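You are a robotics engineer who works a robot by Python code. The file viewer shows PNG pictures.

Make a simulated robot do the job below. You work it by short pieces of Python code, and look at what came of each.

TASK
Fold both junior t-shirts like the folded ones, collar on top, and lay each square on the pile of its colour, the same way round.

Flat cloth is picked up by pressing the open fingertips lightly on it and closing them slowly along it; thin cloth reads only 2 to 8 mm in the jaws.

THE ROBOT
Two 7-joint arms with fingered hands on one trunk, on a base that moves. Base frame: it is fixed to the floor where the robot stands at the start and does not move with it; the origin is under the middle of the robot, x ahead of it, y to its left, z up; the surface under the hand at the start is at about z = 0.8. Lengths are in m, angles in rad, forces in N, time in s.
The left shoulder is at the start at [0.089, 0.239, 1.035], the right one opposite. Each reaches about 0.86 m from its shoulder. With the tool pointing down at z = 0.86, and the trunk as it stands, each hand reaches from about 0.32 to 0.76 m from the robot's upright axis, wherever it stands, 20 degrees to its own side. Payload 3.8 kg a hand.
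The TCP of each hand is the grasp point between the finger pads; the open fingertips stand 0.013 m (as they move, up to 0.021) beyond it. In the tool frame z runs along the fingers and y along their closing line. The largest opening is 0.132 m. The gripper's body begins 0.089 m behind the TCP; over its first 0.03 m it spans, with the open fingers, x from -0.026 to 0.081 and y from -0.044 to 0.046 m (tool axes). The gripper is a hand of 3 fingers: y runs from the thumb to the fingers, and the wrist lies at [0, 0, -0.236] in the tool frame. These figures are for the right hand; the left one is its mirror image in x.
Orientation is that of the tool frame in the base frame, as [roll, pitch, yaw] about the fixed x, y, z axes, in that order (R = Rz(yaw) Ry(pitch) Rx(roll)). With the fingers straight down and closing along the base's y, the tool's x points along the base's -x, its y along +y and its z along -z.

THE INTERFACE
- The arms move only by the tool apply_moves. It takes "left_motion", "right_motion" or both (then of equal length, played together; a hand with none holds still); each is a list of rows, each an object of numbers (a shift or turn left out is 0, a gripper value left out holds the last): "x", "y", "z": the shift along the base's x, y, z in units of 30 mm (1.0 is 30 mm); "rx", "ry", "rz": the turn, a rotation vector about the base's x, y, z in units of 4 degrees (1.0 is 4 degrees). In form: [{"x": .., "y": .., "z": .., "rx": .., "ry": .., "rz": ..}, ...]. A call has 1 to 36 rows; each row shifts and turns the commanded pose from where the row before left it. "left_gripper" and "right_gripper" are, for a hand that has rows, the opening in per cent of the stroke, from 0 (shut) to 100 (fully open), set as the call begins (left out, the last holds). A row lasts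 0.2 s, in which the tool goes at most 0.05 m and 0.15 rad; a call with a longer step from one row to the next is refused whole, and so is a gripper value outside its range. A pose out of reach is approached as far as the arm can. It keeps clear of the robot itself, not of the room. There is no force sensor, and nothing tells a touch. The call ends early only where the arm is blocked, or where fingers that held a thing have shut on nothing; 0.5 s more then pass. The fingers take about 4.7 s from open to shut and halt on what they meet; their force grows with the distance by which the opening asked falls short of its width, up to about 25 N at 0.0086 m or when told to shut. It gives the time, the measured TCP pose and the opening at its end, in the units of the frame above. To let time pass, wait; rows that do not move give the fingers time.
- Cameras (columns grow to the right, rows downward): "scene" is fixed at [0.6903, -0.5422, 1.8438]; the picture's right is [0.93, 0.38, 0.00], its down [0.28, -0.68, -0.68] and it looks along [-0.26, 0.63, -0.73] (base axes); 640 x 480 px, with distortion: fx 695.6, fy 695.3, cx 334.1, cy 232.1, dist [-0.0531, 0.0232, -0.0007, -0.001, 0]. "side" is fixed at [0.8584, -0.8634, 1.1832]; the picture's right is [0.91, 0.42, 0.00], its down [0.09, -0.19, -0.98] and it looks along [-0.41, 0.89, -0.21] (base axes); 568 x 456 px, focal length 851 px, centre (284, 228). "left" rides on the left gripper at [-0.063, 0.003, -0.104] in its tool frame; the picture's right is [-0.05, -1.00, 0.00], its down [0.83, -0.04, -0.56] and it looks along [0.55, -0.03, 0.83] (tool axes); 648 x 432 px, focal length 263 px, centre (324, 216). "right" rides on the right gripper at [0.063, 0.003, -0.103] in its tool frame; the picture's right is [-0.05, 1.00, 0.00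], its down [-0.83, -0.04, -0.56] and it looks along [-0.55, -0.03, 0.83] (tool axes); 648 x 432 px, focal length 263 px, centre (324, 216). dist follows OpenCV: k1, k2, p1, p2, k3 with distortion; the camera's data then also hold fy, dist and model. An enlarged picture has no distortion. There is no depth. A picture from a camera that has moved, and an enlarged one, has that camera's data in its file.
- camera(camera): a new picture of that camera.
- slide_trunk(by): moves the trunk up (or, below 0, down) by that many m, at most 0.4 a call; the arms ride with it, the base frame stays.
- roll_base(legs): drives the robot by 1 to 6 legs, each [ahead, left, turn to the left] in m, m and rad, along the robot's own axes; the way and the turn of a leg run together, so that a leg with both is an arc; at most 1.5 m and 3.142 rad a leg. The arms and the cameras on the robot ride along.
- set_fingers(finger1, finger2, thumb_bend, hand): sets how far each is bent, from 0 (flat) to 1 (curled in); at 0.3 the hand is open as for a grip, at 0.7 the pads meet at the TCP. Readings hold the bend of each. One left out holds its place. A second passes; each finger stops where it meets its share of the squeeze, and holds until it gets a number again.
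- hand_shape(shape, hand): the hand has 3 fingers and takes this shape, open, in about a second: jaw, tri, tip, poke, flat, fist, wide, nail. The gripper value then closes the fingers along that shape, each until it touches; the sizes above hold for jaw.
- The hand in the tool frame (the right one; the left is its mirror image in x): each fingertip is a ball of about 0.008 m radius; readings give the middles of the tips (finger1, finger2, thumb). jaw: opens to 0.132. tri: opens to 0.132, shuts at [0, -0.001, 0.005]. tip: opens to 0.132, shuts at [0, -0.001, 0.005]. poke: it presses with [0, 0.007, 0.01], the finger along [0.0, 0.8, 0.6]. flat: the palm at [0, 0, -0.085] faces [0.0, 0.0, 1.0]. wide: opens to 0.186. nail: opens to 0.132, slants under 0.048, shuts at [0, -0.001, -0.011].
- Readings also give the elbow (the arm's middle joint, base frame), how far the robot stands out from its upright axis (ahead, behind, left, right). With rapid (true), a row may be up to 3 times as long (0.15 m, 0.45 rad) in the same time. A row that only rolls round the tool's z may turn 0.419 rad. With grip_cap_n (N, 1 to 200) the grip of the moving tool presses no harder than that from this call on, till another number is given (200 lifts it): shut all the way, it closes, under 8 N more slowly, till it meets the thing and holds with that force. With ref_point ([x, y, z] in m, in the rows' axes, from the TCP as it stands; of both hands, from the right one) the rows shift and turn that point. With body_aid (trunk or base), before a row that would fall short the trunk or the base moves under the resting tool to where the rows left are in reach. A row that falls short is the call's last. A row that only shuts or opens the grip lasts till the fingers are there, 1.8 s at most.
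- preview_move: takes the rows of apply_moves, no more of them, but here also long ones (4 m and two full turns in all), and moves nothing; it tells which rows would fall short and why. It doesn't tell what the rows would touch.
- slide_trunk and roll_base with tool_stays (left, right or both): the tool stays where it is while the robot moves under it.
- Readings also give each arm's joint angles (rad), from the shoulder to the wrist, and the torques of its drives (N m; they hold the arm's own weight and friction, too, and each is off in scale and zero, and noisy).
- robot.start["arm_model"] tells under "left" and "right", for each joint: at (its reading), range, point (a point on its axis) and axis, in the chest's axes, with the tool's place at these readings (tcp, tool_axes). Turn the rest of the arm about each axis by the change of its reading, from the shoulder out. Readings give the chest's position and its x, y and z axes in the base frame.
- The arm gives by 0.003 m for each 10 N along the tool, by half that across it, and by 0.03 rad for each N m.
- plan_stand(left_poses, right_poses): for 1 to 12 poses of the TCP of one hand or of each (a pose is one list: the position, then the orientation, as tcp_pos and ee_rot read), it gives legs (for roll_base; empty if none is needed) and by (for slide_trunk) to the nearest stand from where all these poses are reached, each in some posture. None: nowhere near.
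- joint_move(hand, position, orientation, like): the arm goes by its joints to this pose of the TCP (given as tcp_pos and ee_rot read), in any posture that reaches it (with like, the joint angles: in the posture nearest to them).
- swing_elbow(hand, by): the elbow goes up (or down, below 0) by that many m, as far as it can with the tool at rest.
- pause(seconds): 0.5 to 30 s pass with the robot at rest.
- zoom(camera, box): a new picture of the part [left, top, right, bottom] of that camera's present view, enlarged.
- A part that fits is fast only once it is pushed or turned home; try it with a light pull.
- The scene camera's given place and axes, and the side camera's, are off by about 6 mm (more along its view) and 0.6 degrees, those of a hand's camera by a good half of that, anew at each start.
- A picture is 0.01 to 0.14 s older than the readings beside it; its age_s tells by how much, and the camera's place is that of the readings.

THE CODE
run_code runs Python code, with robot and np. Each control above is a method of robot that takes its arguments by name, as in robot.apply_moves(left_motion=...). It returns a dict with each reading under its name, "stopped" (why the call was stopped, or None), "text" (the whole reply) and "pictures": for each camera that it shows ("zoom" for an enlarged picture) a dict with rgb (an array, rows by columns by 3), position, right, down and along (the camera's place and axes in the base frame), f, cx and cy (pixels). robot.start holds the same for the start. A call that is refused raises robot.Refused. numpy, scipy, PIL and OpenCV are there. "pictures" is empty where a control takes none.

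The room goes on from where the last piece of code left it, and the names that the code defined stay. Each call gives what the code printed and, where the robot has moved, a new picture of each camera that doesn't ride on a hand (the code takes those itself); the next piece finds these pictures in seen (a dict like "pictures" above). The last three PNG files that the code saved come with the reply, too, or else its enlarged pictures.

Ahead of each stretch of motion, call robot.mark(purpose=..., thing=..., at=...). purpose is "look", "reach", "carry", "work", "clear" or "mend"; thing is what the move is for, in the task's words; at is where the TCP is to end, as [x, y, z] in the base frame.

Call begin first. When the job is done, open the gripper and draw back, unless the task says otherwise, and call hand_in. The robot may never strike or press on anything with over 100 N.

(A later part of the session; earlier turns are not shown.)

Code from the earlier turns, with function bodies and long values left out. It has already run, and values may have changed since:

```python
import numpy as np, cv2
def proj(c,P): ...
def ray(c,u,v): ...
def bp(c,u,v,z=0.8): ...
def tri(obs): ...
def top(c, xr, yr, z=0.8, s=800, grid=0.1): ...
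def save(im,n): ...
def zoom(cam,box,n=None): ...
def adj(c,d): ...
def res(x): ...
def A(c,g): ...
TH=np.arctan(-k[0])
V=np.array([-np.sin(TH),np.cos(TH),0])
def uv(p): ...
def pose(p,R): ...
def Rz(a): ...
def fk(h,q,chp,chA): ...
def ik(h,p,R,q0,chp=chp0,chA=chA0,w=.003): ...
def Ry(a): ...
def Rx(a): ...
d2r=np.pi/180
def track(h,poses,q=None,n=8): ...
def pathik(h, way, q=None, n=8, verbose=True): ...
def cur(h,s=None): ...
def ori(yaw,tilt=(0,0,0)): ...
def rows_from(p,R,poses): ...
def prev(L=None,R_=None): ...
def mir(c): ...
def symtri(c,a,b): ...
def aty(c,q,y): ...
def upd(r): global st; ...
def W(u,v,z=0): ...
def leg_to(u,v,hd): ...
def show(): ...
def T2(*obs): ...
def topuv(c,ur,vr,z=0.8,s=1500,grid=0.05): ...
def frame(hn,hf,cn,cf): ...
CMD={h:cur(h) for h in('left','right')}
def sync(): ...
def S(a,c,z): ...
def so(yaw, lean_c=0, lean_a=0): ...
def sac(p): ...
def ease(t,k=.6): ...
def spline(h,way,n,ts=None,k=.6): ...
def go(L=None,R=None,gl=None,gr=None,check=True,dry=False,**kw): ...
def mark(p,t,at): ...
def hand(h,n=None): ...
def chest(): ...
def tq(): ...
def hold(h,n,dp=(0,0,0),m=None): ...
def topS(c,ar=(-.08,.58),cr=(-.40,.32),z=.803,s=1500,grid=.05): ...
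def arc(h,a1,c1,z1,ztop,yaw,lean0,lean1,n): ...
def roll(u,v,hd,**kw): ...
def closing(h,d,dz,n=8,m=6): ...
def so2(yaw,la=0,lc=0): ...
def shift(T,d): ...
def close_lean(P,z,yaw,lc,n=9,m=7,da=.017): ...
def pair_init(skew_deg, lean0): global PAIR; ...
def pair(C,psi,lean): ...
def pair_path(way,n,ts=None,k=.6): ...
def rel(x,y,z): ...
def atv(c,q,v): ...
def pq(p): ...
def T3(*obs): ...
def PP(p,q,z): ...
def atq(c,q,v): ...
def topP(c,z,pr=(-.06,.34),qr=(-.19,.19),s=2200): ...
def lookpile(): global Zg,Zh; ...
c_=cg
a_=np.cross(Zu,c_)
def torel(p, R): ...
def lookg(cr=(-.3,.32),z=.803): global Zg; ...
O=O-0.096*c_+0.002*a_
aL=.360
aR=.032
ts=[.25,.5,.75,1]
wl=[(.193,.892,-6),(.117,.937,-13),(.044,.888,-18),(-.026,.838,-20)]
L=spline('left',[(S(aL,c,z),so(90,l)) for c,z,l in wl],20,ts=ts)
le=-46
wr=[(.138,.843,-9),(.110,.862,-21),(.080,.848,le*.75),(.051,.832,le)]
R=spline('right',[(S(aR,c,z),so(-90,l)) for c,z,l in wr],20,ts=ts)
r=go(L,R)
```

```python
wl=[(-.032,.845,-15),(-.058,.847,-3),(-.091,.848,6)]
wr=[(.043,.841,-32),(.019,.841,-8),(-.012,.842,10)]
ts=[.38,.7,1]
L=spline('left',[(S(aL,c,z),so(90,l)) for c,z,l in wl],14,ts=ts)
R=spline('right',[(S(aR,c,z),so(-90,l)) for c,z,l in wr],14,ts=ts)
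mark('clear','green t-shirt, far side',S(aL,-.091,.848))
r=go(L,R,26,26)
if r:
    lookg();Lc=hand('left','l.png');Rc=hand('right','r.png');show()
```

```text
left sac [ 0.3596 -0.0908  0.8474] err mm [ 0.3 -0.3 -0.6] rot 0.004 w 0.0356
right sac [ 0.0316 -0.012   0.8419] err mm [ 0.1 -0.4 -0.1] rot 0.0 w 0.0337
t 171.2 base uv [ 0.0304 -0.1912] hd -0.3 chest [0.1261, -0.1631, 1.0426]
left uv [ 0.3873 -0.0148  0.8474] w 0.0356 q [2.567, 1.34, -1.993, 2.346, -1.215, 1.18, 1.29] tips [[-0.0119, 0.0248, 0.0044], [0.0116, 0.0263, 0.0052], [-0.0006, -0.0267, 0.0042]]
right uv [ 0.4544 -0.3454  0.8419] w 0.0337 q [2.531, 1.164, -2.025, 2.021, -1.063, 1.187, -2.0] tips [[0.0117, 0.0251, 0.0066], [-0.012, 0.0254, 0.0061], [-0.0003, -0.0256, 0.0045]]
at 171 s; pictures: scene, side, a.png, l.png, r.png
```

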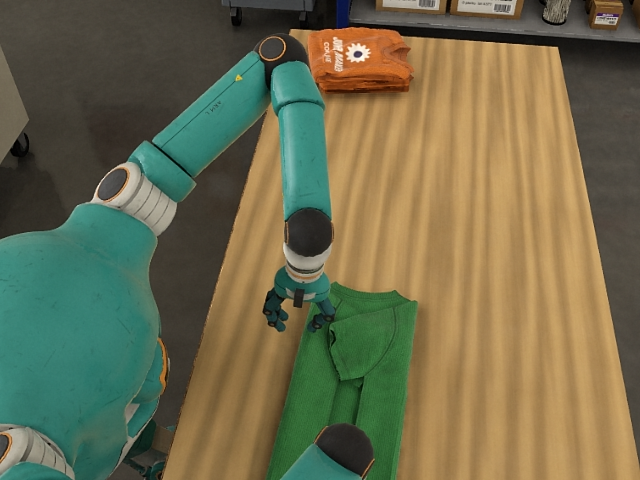

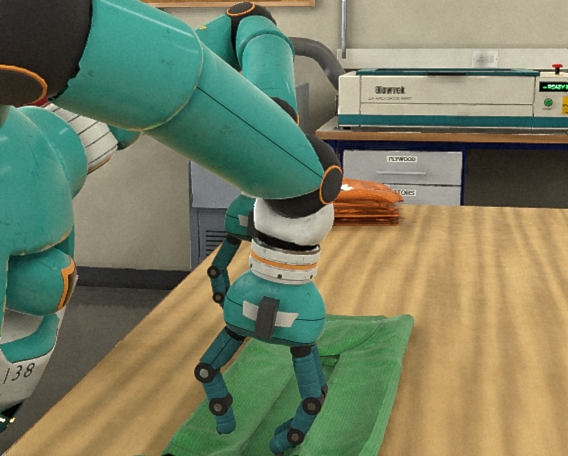

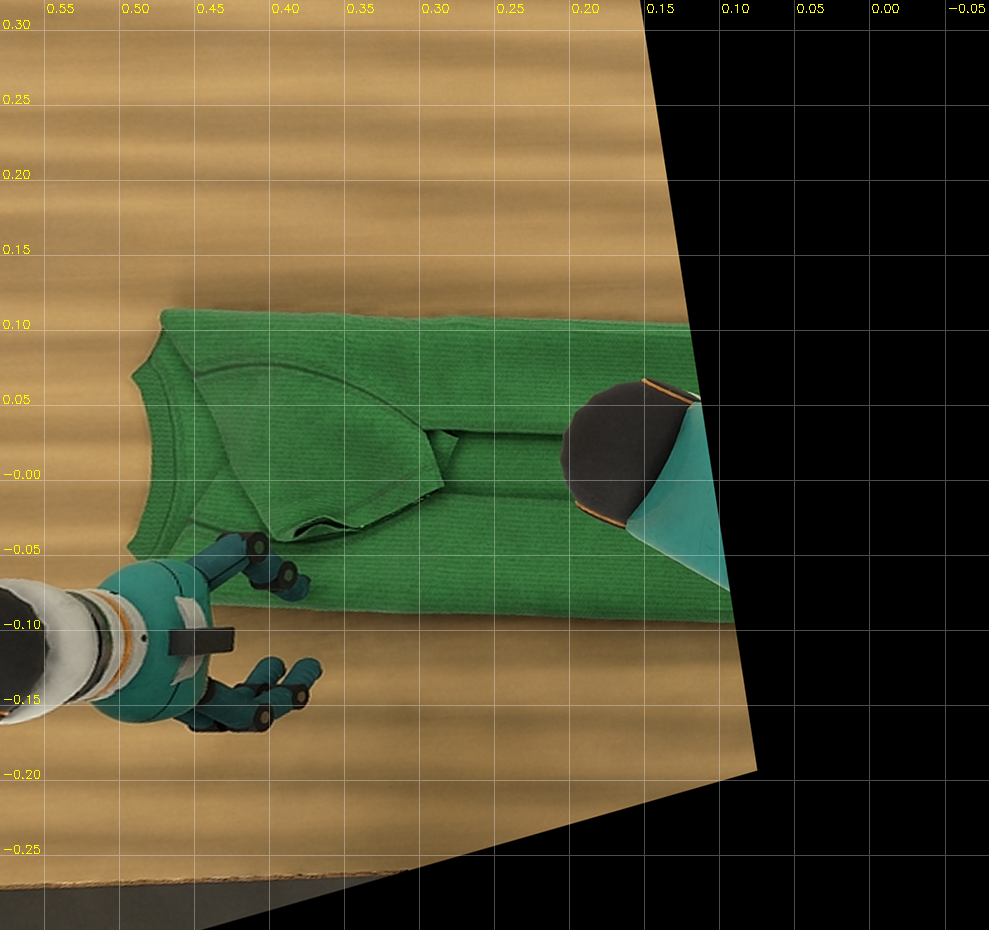

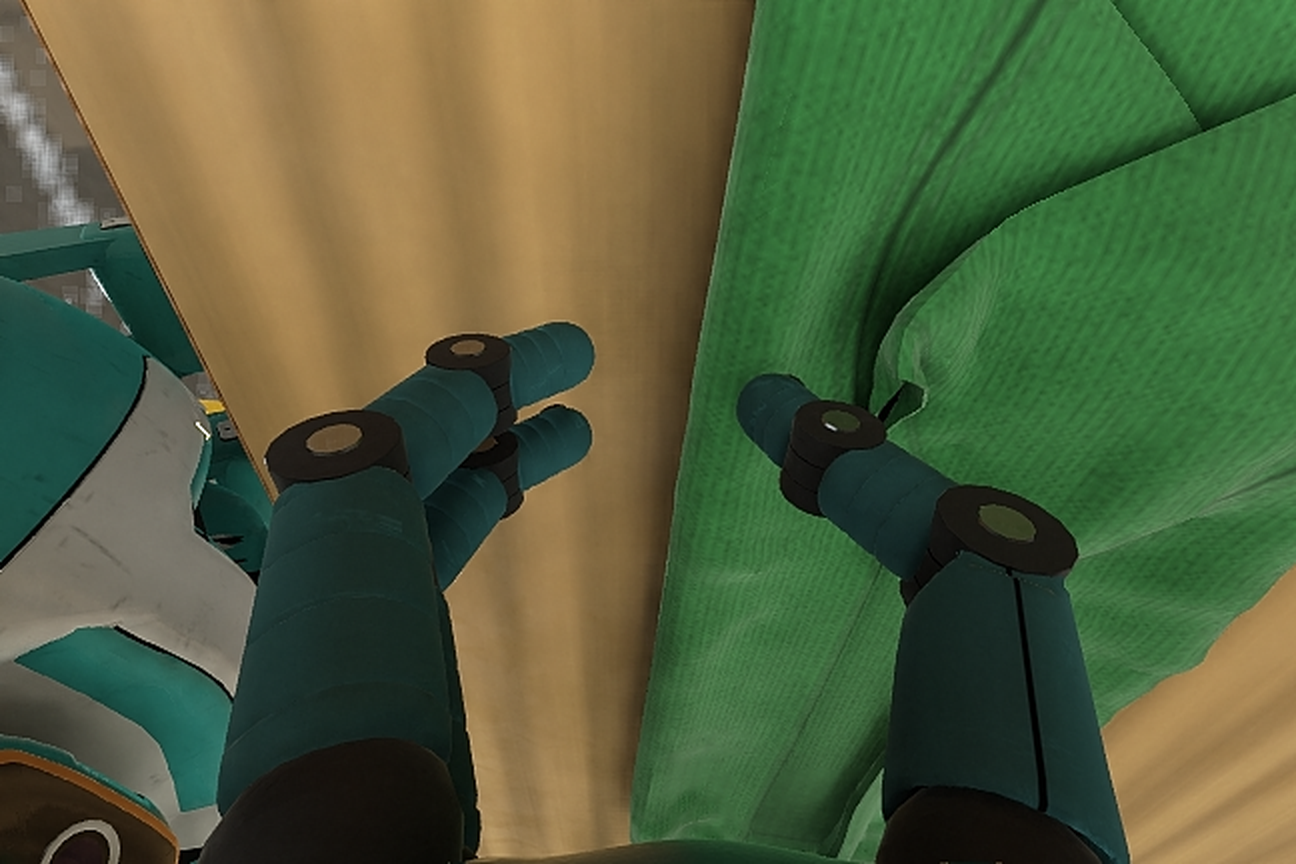

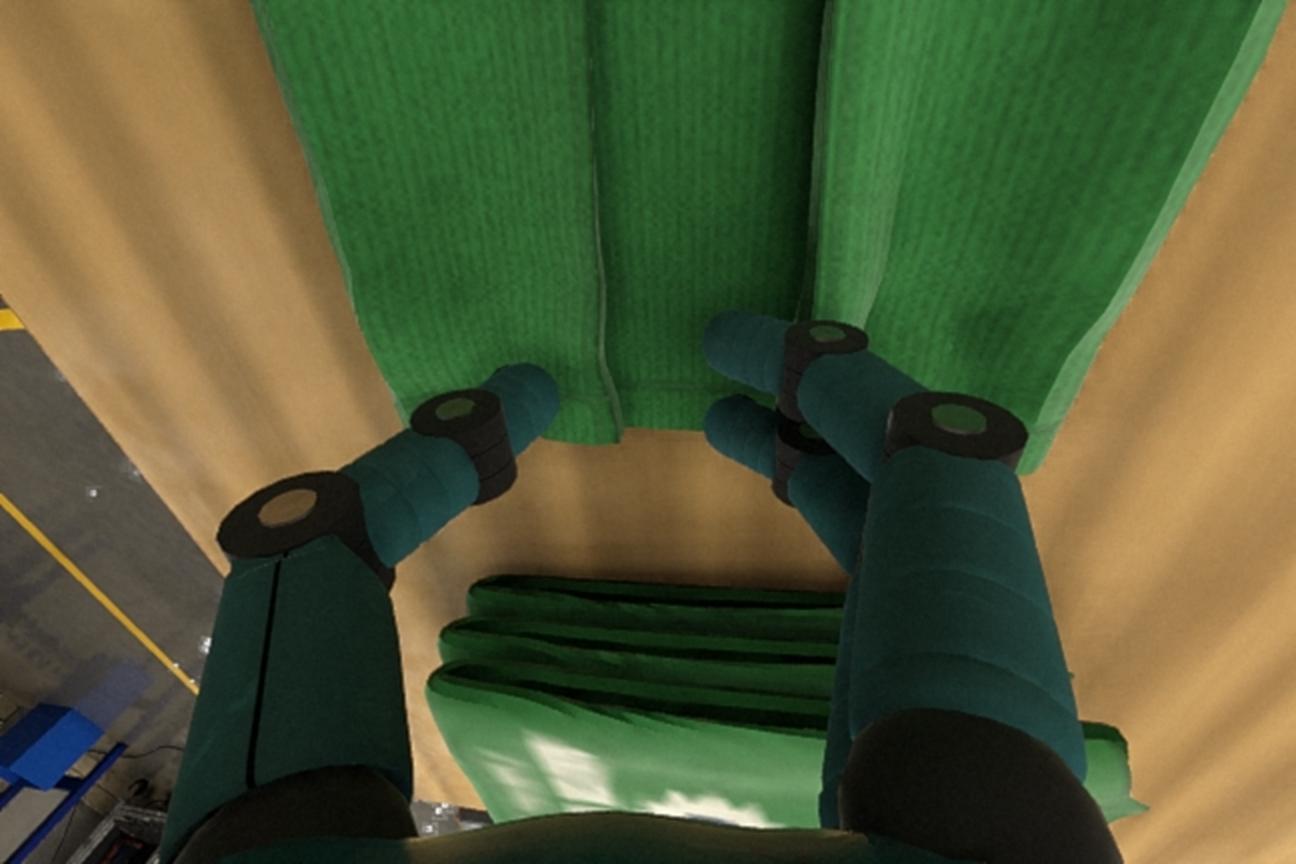

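```python
for n,p,z in [('nearc',(405,425),.806),('near1',(355,310),.807),('near2',(255,0),.807),('hem',(660,428),.802),('hemN',(600,442),.807),('farc',(1030,472),.807),('far1',(1105,340),.807),('far2',(1283,10),.807)]:
    print(n,np.round(sac(bp(Rc,p[0]/2,p[1]/2,z)),4))
print('O',O,uv(O),a_,c_,np.degrees(np.arctan2(c_[1],c_[0])-TH))
```

```text
nearc [-7.000e-04 -1.053e-01  8.060e-01]
near1 [ 0.0416 -0.1071  0.807 ]
near2 [ 0.1146 -0.1029  0.807 ]
hem [ 0.001  -0.0156  0.802 ]
hemN [-0.0024 -0.0348  0.807 ]
farc [-0.0041  0.0924  0.807 ]
far1 [0.0368 0.0959 0.807 ]
far2 [0.0993 0.0999 0.807 ]
O [ 0.54864246 -0.24063987  0.        ] [ 0.4653 -0.3774  0.    ] [-0.23048437  0.97307603  0.        ] [0.97307603 0.23048437 0.        ] -2.0391480541358487
at 171 s; pictures: none, as the robot has not moved
```

```python
Og0,ag0,cg0=O.copy(),a_.copy(),c_.copy()
O=S(-.004,.001,0);Rq=Rz(-1.7*d2r);a_=Rq@a_;c_=Rq@c_
print(uv(O),sac(CMD['left'][0]),sac(CMD['right'][0]))
def hem_reach(off):
    d=off*V
    L=spline('left',[(S(.31,-.065,.88),so(78,6)),(S(.16,.05,.885)+d*.7,so(30,3)),(S(.018,.073,.865)+d,so(0,2))],18,ts=[.25,.65,1])
    R=spline('right',[(S(.04,-.03,.868)+d*.25,so(-108,7)),(S(.03,-.062,.872)+d*.7,so(-150,1)),(S(.022,-.073,.865)+d,so(-180,-3))],18,ts=[.25,.65,1])
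    return L,R
for off in (0,.03,.05):
    L,R=hem_reach(off);print(off);go(L,R,dry=True)
    L2=L+spline('left',[L[-1]],1)*0
```

```text
[ 0.4661 -0.3814  0.    ] [ 0.3611 -0.1028  0.848 ] [ 0.0356 -0.0141  0.842 ]
0
PREVIEW every row is in reach
left fingertips at the last pose, as now bent (base frame): [[0.625, -0.185, 0.859], [0.602, -0.189, 0.86], [0.624, -0.238, 0.86]]
right fingertips at the last pose, as now bent (base frame): [[0.492, -0.26, 0.86], [0.468, -0.265, 0.858], [0.47, -0.212, 0.861]]
0.03
PREVIEW every row is in reach
left fingertips at the last pose, as now bent (base frame): [[0.617, -0.156, 0.859], [0.594, -0.16, 0.86], [0.616, -0.209, 0.86]]
right fingertips at the last pose, as now bent (base frame): [[0.484, -0.231, 0.86], [0.46, -0.236, 0.858], [0.462, -0.183, 0.861]]
0.05
PREVIEW every row is in reach
left fingertips at the last pose, as now bent (base frame): [[0.612, -0.137, 0.859], [0.589, -0.141, 0.86], [0.611, -0.19, 0.86]]
right fingertips at the last pose, as now bent (base frame): [[0.478, -0.211, 0.86], [0.455, -0.216, 0.858], [0.456, -0.164, 0.861]]
at 171 s; pictures: scene, side
```

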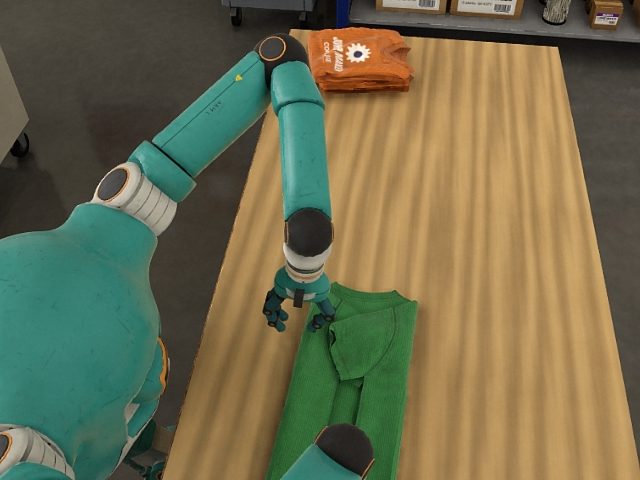

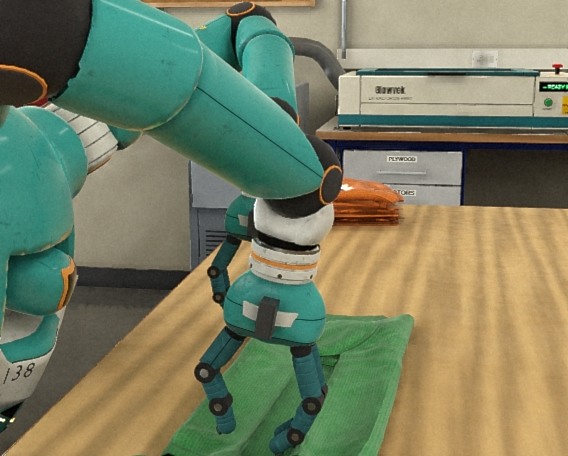

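```python
L,R=hem_reach(0)
def chain(h,yaw,lc,c,pts): return [(S(a,c,z),so(yaw,lc,la)) for a,z,la in pts]
roll_a=.118
pts=[(.018,.812,0),(.035,.812,0),(.07,.86,5),(.12,.915,10),(.20,.958,16),(.345-roll_a,.955,20),(.403-roll_a,.897,30),(.45-roll_a,.848,42),(.47-roll_a,.855,25),(.50-roll_a,.858,5)]
L2=L+chain('left',0,2,.075,pts);R2=R+chain('right',-180,-3,-.073,[(a+.006,z+.003,la) for a,z,la in pts])
go(L2,R2,dry=True)
```

```text
PREVIEW every row is in reach
left fingertips at the last pose, as now bent (base frame): [[0.554, 0.171, 0.85], [0.53, 0.168, 0.851], [0.553, 0.118, 0.856]]
right fingertips at the last pose, as now bent (base frame): [[0.418, 0.098, 0.858], [0.395, 0.093, 0.856], [0.396, 0.146, 0.855]]
at 171 s; pictures: scene, side
```

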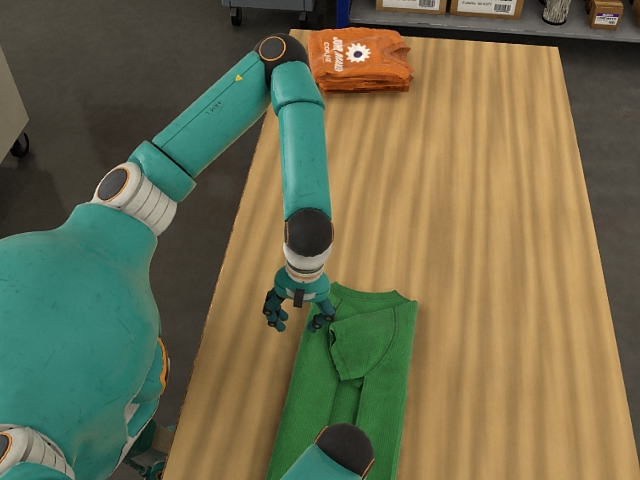

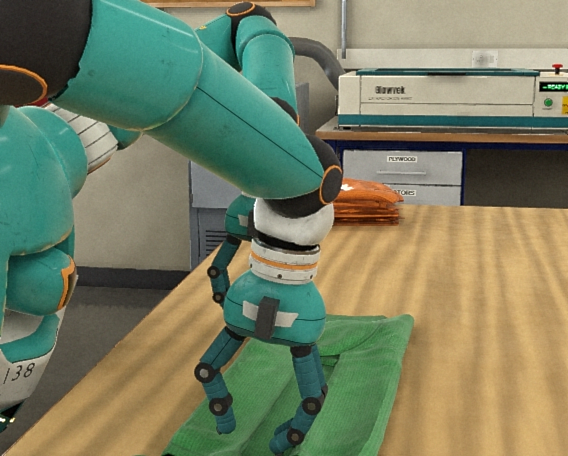

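```python
L=spline('left',[(S(.31,-.07,.88),so(78,6)),(S(.15,.05,.885),so(30,3)),(S(.019,.073,.852),so(0,2))],18,ts=[.25,.65,1])
R=spline('right',[(S(.04,-.03,.866),so(-108,7)),(S(.03,-.062,.868),so(-150,1)),(S(.023,-.073,.855),so(-180,-3))],18,ts=[.25,.65,1])
mark('reach','green t-shirt, hem',S(.018,.073,.812))
r=go(L,R,32,32)
if r:
    Lc=hand('left','l.png');Rc=hand('right','r.png');show()
```

```text
Traceback (most recent call last):
  File "code81", line 4, in <module>
    r=go(L,R,32,32)
  File "code14", line 32, in go
    r=upd(robot.apply_moves(**a,**kw))
          ~~~~~~~~~~~~~~~~~^^^^^^^^^^
Refused: row 9 steps farther than a row can; nothing moved
at 171 s; pictures: scene, side
```

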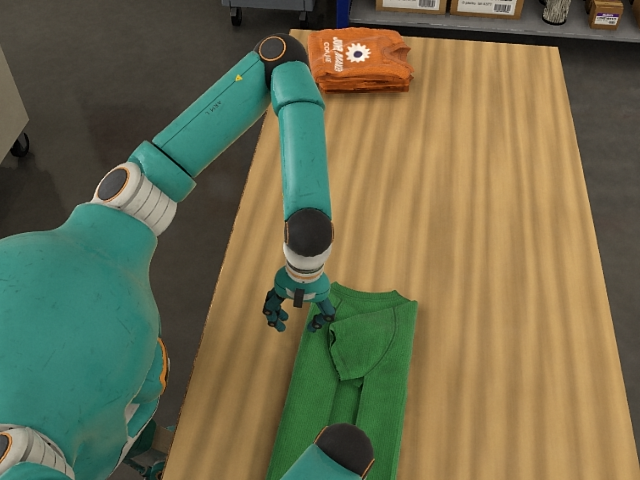

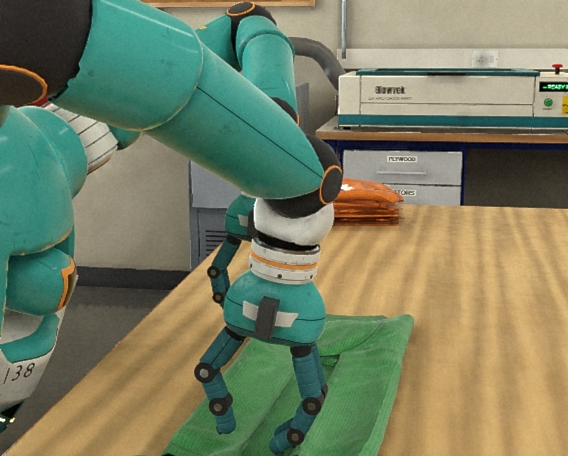

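```python
L=spline('left',[(S(.31,-.07,.88),so(75,6)),(S(.15,.05,.885),so(32,3)),(S(.019,.073,.852),so(0,2))],21,ts=[.22,.66,1])
R=spline('right',[(S(.04,-.03,.866),so(-107,7)),(S(.03,-.062,.868),so(-150,1)),(S(.023,-.073,.855),so(-180,-3))],21,ts=[.22,.66,1])
mark('reach','green t-shirt, hem',S(.018,.073,.812))
r=go(L,R,32,32)
if r:
    Lc=hand('left','l.png');Rc=hand('right','r.png');show()
```

```text
left sac [0.0196 0.0736 0.8513] err mm [ 0.5  0.7 -0.7] rot 0.006 w 0.0427
right sac [ 0.0231 -0.0725  0.8558] err mm [0.5 0.2 0.8] rot 0.003 w 0.0414
t 175.8 base uv [ 0.0305 -0.1912] hd -0.3 chest [0.1263, -0.1629, 1.0436]
left uv [ 0.5409 -0.3667  0.8513] w 0.0427 q [2.361, 0.127, -1.602, 0.834, -1.161, 1.478, -0.469] tips [[-0.0122, 0.0293, 0.0051], [0.0123, 0.0287, 0.005], [0.0004, -0.0293, 0.0038]]
right uv [ 0.3953 -0.3537  0.8558] w 0.0414 q [2.606, 1.319, -1.969, 2.431, -1.367, 1.148, -0.007] tips [[0.0117, 0.0289, 0.0057], [-0.0123, 0.0289, 0.0054], [0.0011, -0.0303, 0.0042]]
at 176 s; pictures: scene, side, l.png, r.png
```

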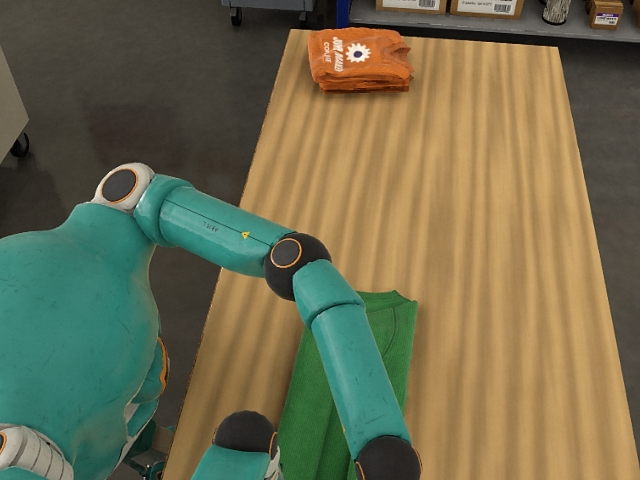

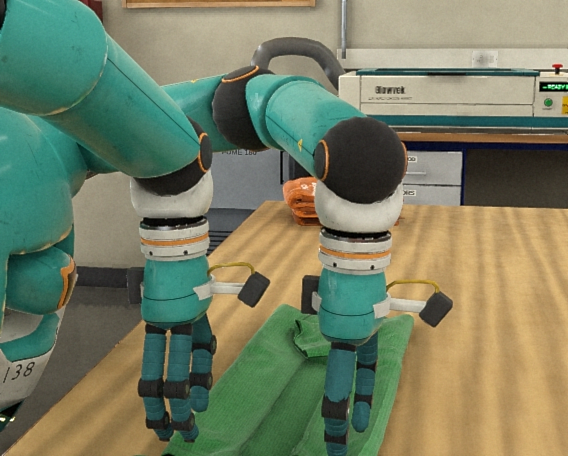

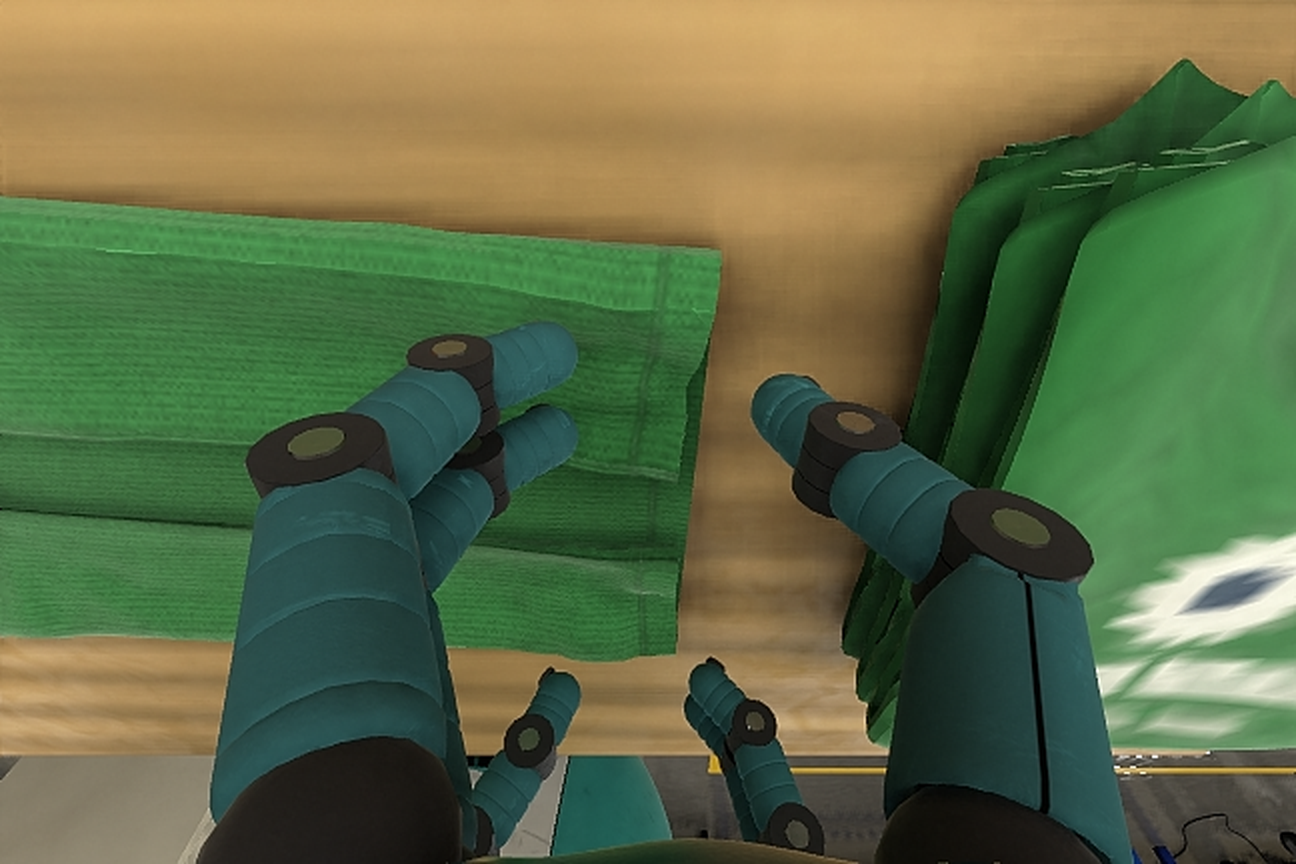

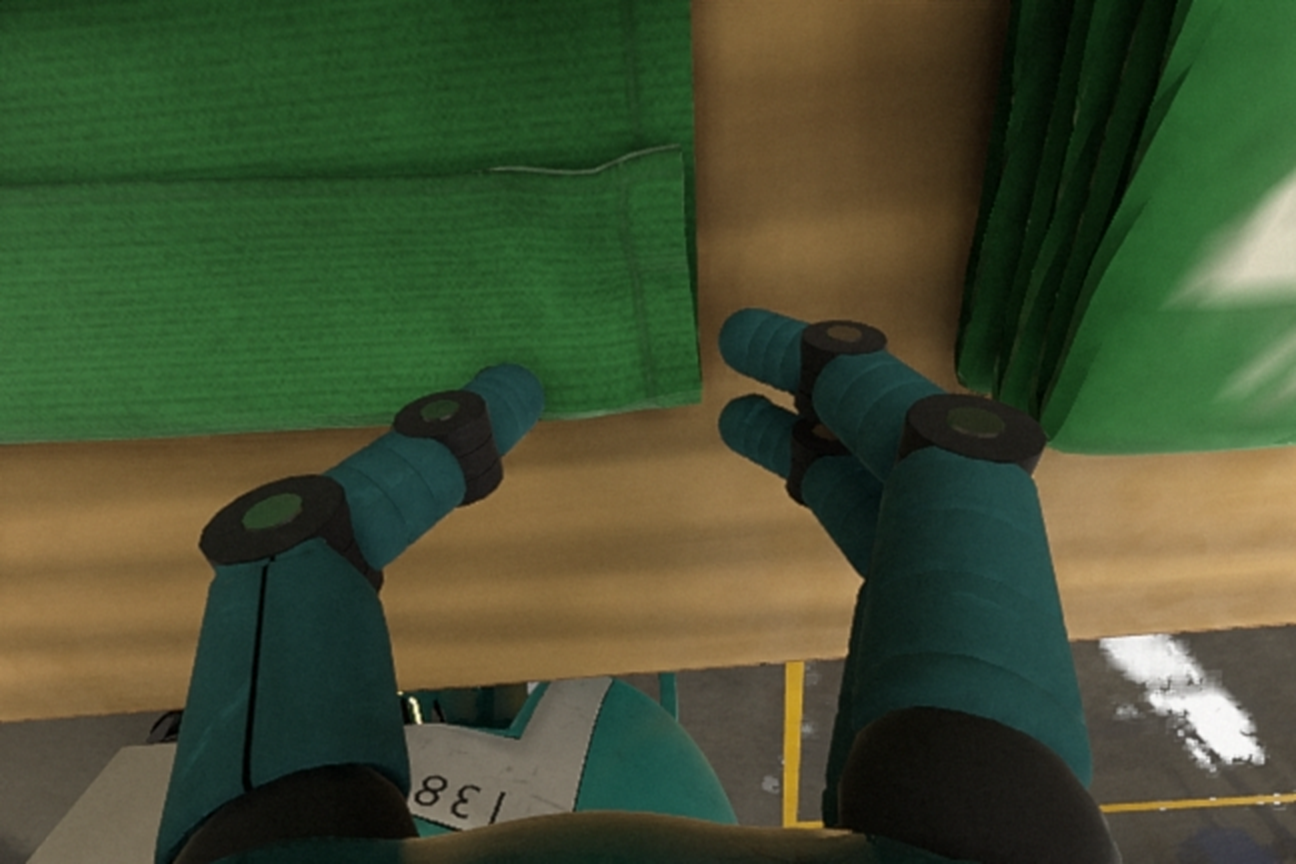

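```python
LcH,RcH=Lc,Rc
for n,c,p,z in [('L farc',Lc,(720,251),.805),('L hem',Lc,(703,400),.801),('L panel',Lc,(677,480),.809),('L far',Lc,(400,226),.806),('L far0',Lc,(5,197),.806),('L nearc',Lc,(676,653),.805),
 ('R nearc',Rc,(701,403),.806),('R hem',Rc,(694,150),.803),('R panel',Rc,(681,146),.809),('R near',Rc,(400,423),.807),('R near0',Rc,(3,442),.807)]:
    print(n,np.round(sac(bp(c,p[0]/2,p[1]/2,z)),4))
```

```text
L farc [0.0011 0.0972 0.805 ]
L hem [-4.00e-04  4.59e-02  8.01e-01]
L panel [0.0063 0.0165 0.809 ]
L far [0.0876 0.0995 0.806 ]
L far0 [0.1885 0.1014 0.806 ]
L nearc [-0.0034 -0.1004  0.805 ]
R nearc [ 0.0072 -0.0959  0.806 ]
R hem [ 0.0088 -0.0216  0.803 ]
R panel [ 0.0125 -0.0202  0.809 ]
R near [ 0.1092 -0.098   0.807 ]
R near0 [ 0.2497 -0.0987  0.807 ]
at 176 s; pictures: none, as the robot has not moved
```

```python
cL,cR=.070,-.069
mark('reach','green t-shirt, hem',S(.0175,cL,.8125))
L=spline('left',[(S(.0175,cL,.8125),so(0,2))],5)
R=spline('right',[(S(.025,cR,.8152),so(-180,-3))],5)
r=go(L,R);tq()
Lc=hand('left','l.png');Rc=hand('right','r.png')
```

```text
left sac [0.0173 0.071  0.8155] err mm [1.  0.1 3. ] rot 0.005 w 0.043
right sac [ 0.0256 -0.0691  0.8175] err mm [-0.2  0.6  2.3] rot 0.008 w 0.0414
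  tq [14.42, 5.73, 2.46, -1.08, 0.03, -0.39, -0.18] [9.01, 0.23, 3.24, -0.58, -0.09, -0.04, 0.0]
  tips [[-0.0122, 0.0293, 0.0051], [0.0123, 0.0287, 0.005], [0.0004, -0.0293, 0.0038]] [[0.0117, 0.0289, 0.0057], [-0.0123, 0.0289, 0.0054], [-0.0003, -0.0286, 0.004]]
at 177 s; pictures: scene, side, l.png, r.png
```

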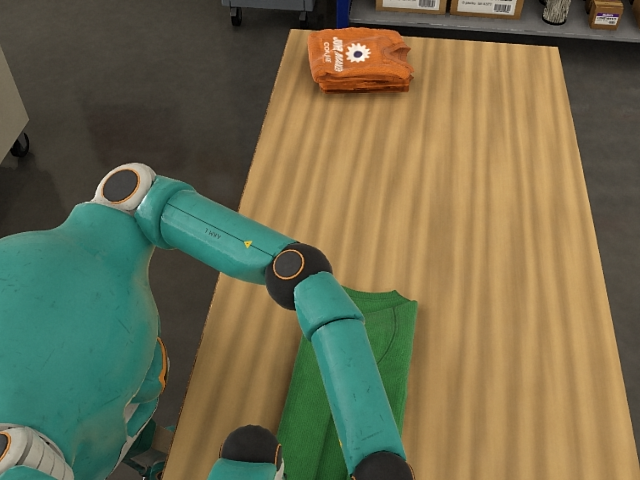

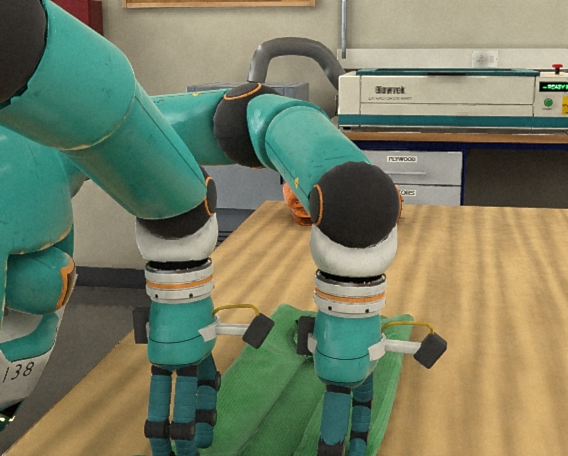

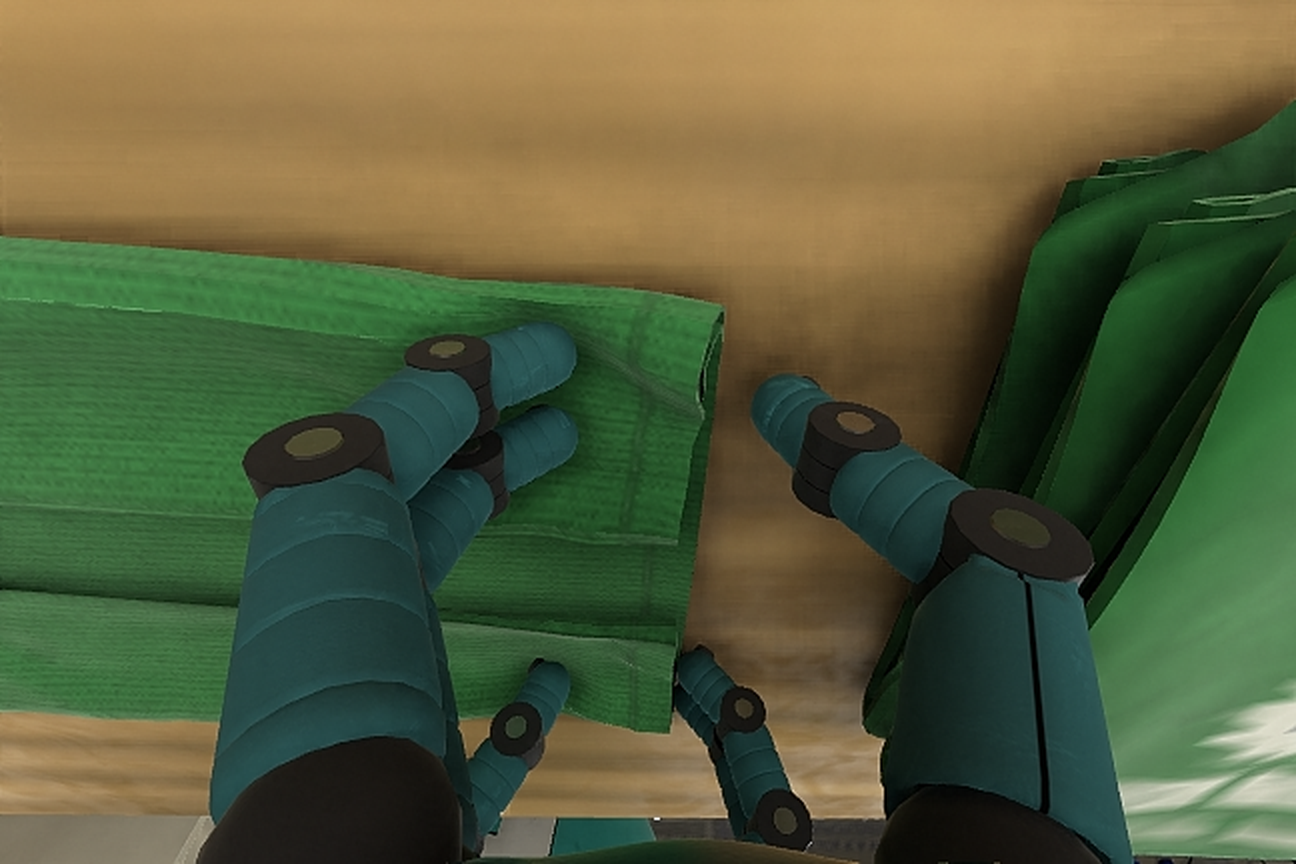

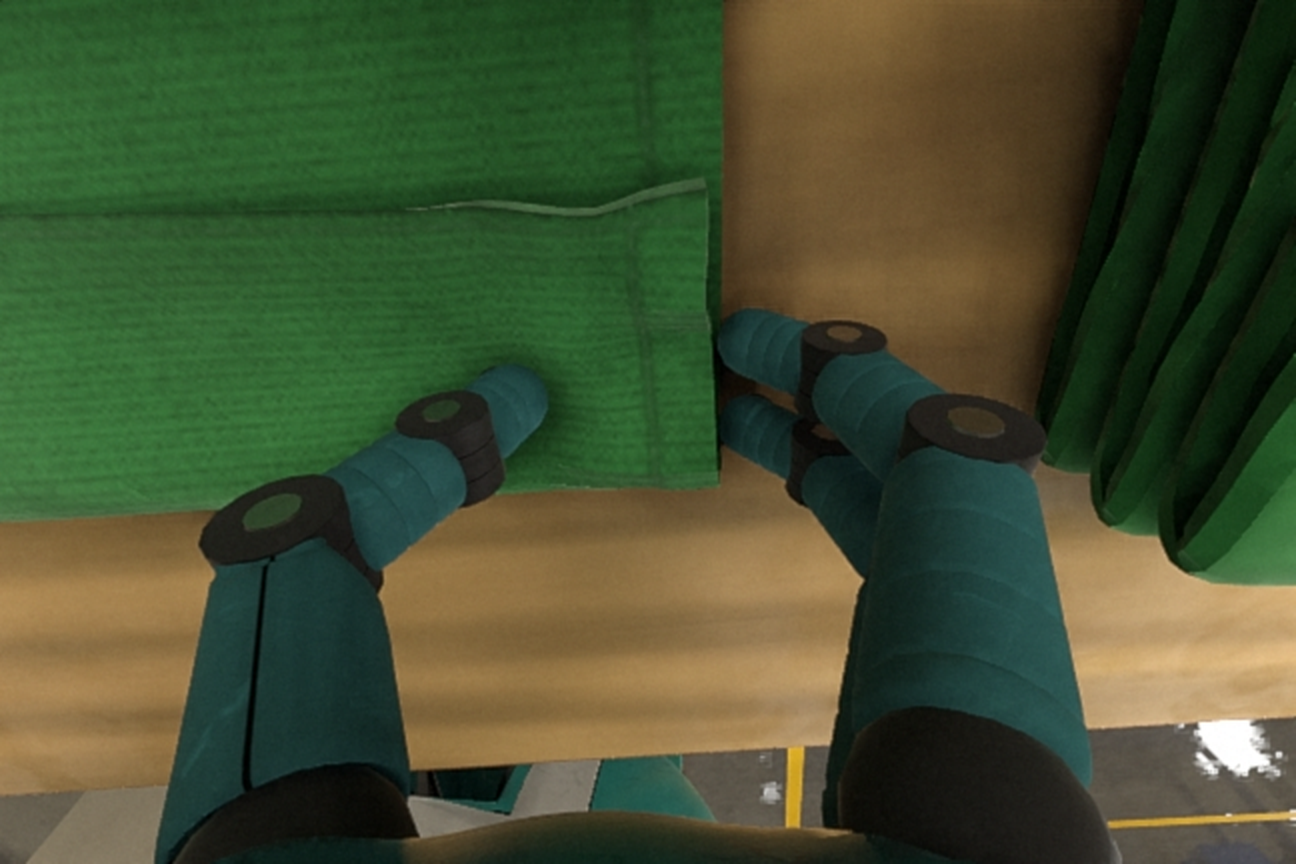

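```python
LcH2,RcH2=Lc,Rc
mark('work','green t-shirt, pinch hem',S(.0345,cL,.8125))
r=go(closing('left',.017*a_,0,9,7),closing('right',.017*a_,0,9,7),0,0);tq()
Lc=hand('left','l.png');Rc=hand('right','r.png')
```

```text
left sac [0.035  0.0705 0.8162] err mm [0.4 0.6 3.7] rot 0.004 w 0.0
right sac [ 0.0436 -0.0688  0.8179] err mm [-0.1  1.6  2.7] rot 0.008 w 0.0036
  tq [13.22, 4.62, 3.15, -1.34, 0.04, -0.67, -0.19] [9.13, 0.12, 2.65, -0.57, 0.15, 0.12, -0.04]
  tips [[-0.0127, 0.0105, 0.0053], [0.0124, 0.008, 0.0066], [-0.0004, -0.0072, 0.0045]] [[0.0118, 0.0051, 0.0057], [-0.0117, 0.0066, 0.0049], [-0.0002, -0.013, 0.0034]]
at 180 s; pictures: scene, side, l.png, r.png
```

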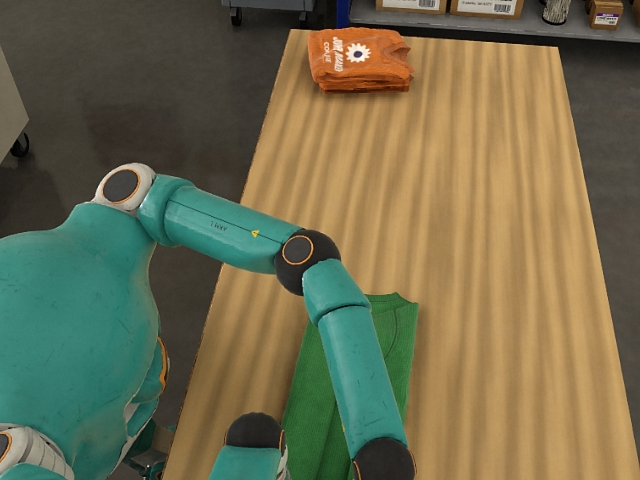

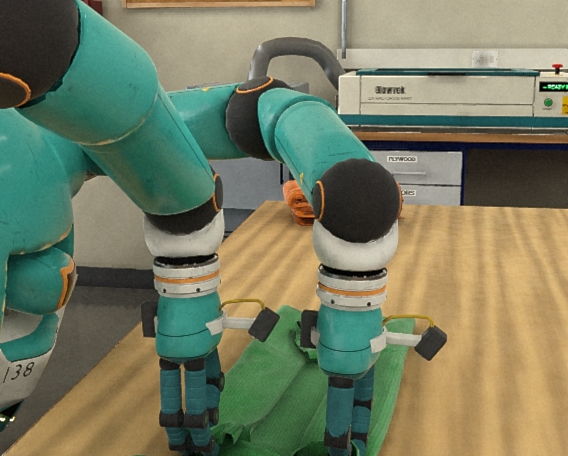

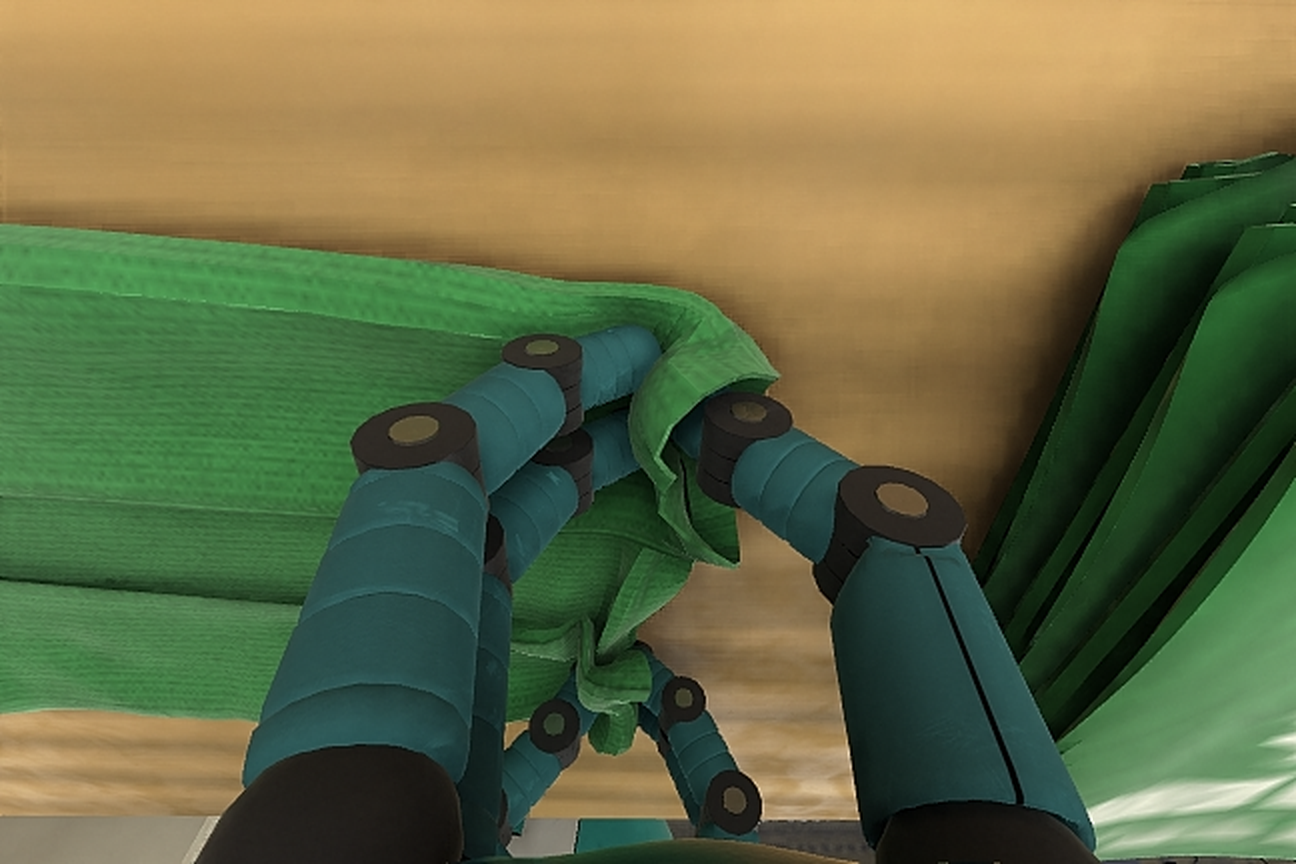

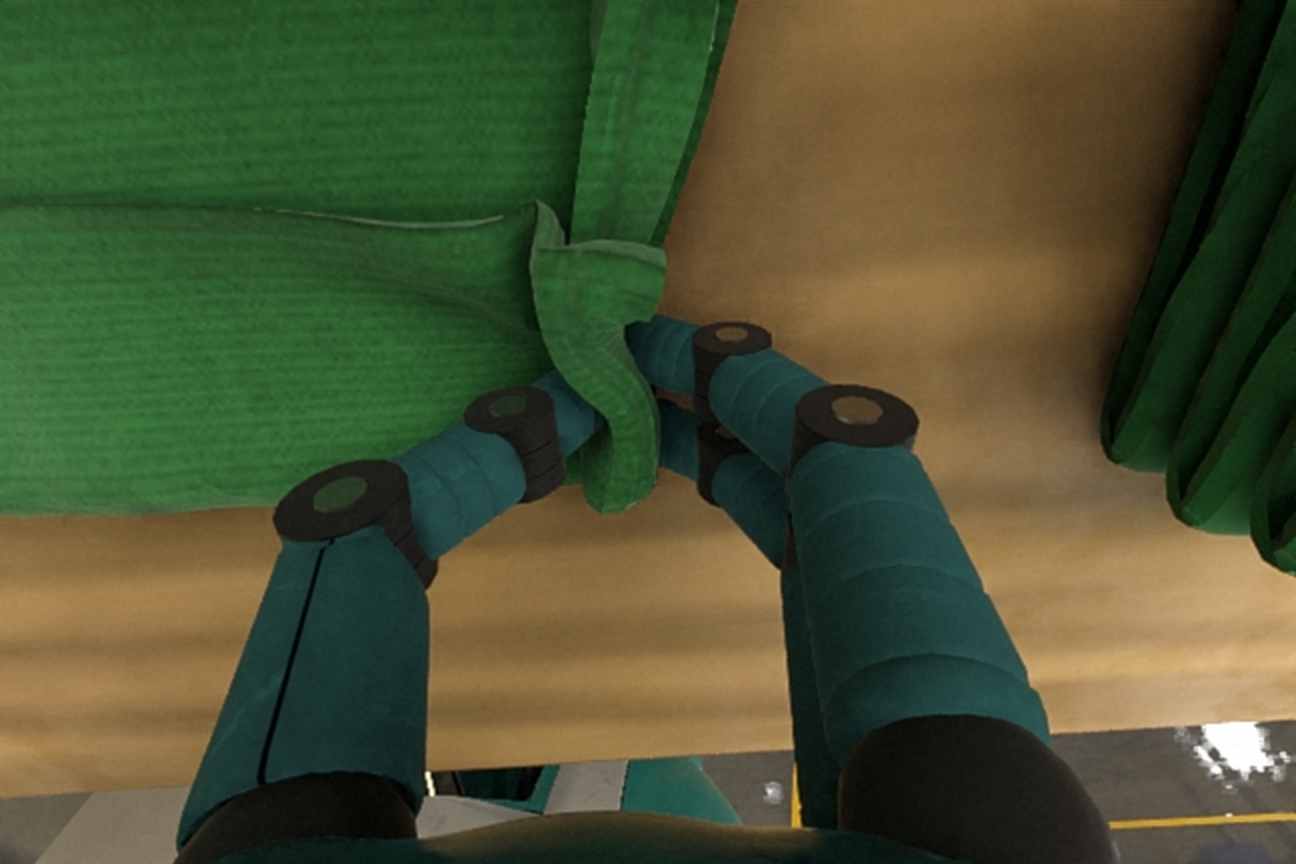

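```python
def half(pts,n,ts=None,dc=0,k=.6,dR=.008):
    L=spline('left',[(S(a,cL+dc,z),so(0,2,la)) for a,z,la in pts],n,ts=ts,k=k)
    R=spline('right',[(S(a+dR,cR+dc,z+.003),so(-180,-3,la)) for a,z,la in pts],n,ts=ts,k=k)
    return L,R
L,R=half([(.065,.858,4),(.12,.915,10),(.195,.958,16)],13)
mark('work','green t-shirt, fold hem to collar',S(.195,cL,.958))
r=go(L,R)
if r:
    Lc=hand('left','l.png');Rc=hand('right','r.png');show()
```

```text
left sac [0.1952 0.0702 0.9577] err mm [ 0.2  0.2 -0.3] rot 0.007 w 0.0
right sac [ 0.2036 -0.0688  0.9616] err mm [0.1 0.7 0.6] rot 0.002 w 0.0031
t 183.1 base uv [ 0.0305 -0.1912] hd -0.3 chest [0.1266, -0.1629, 1.042]
left uv [ 0.5489 -0.1913  0.9577] w 0.0 q [2.37, 0.901, -1.484, 1.541, -1.047, 1.368, -0.501] tips [[-0.0118, 0.0084, 0.005], [0.0122, 0.0064, 0.005], [-0.0009, -0.0052, 0.0044]]
right uv [ 0.4107 -0.1737  0.9616] w 0.0031 q [2.71, 0.595, -1.648, 1.763, -0.984, 1.593, 0.089] tips [[0.0118, 0.0051, 0.0057], [-0.0117, 0.0065, 0.0066], [-0.0002, -0.013, 0.0034]]
at 183 s; pictures: scene, side, l.png, r.png
```

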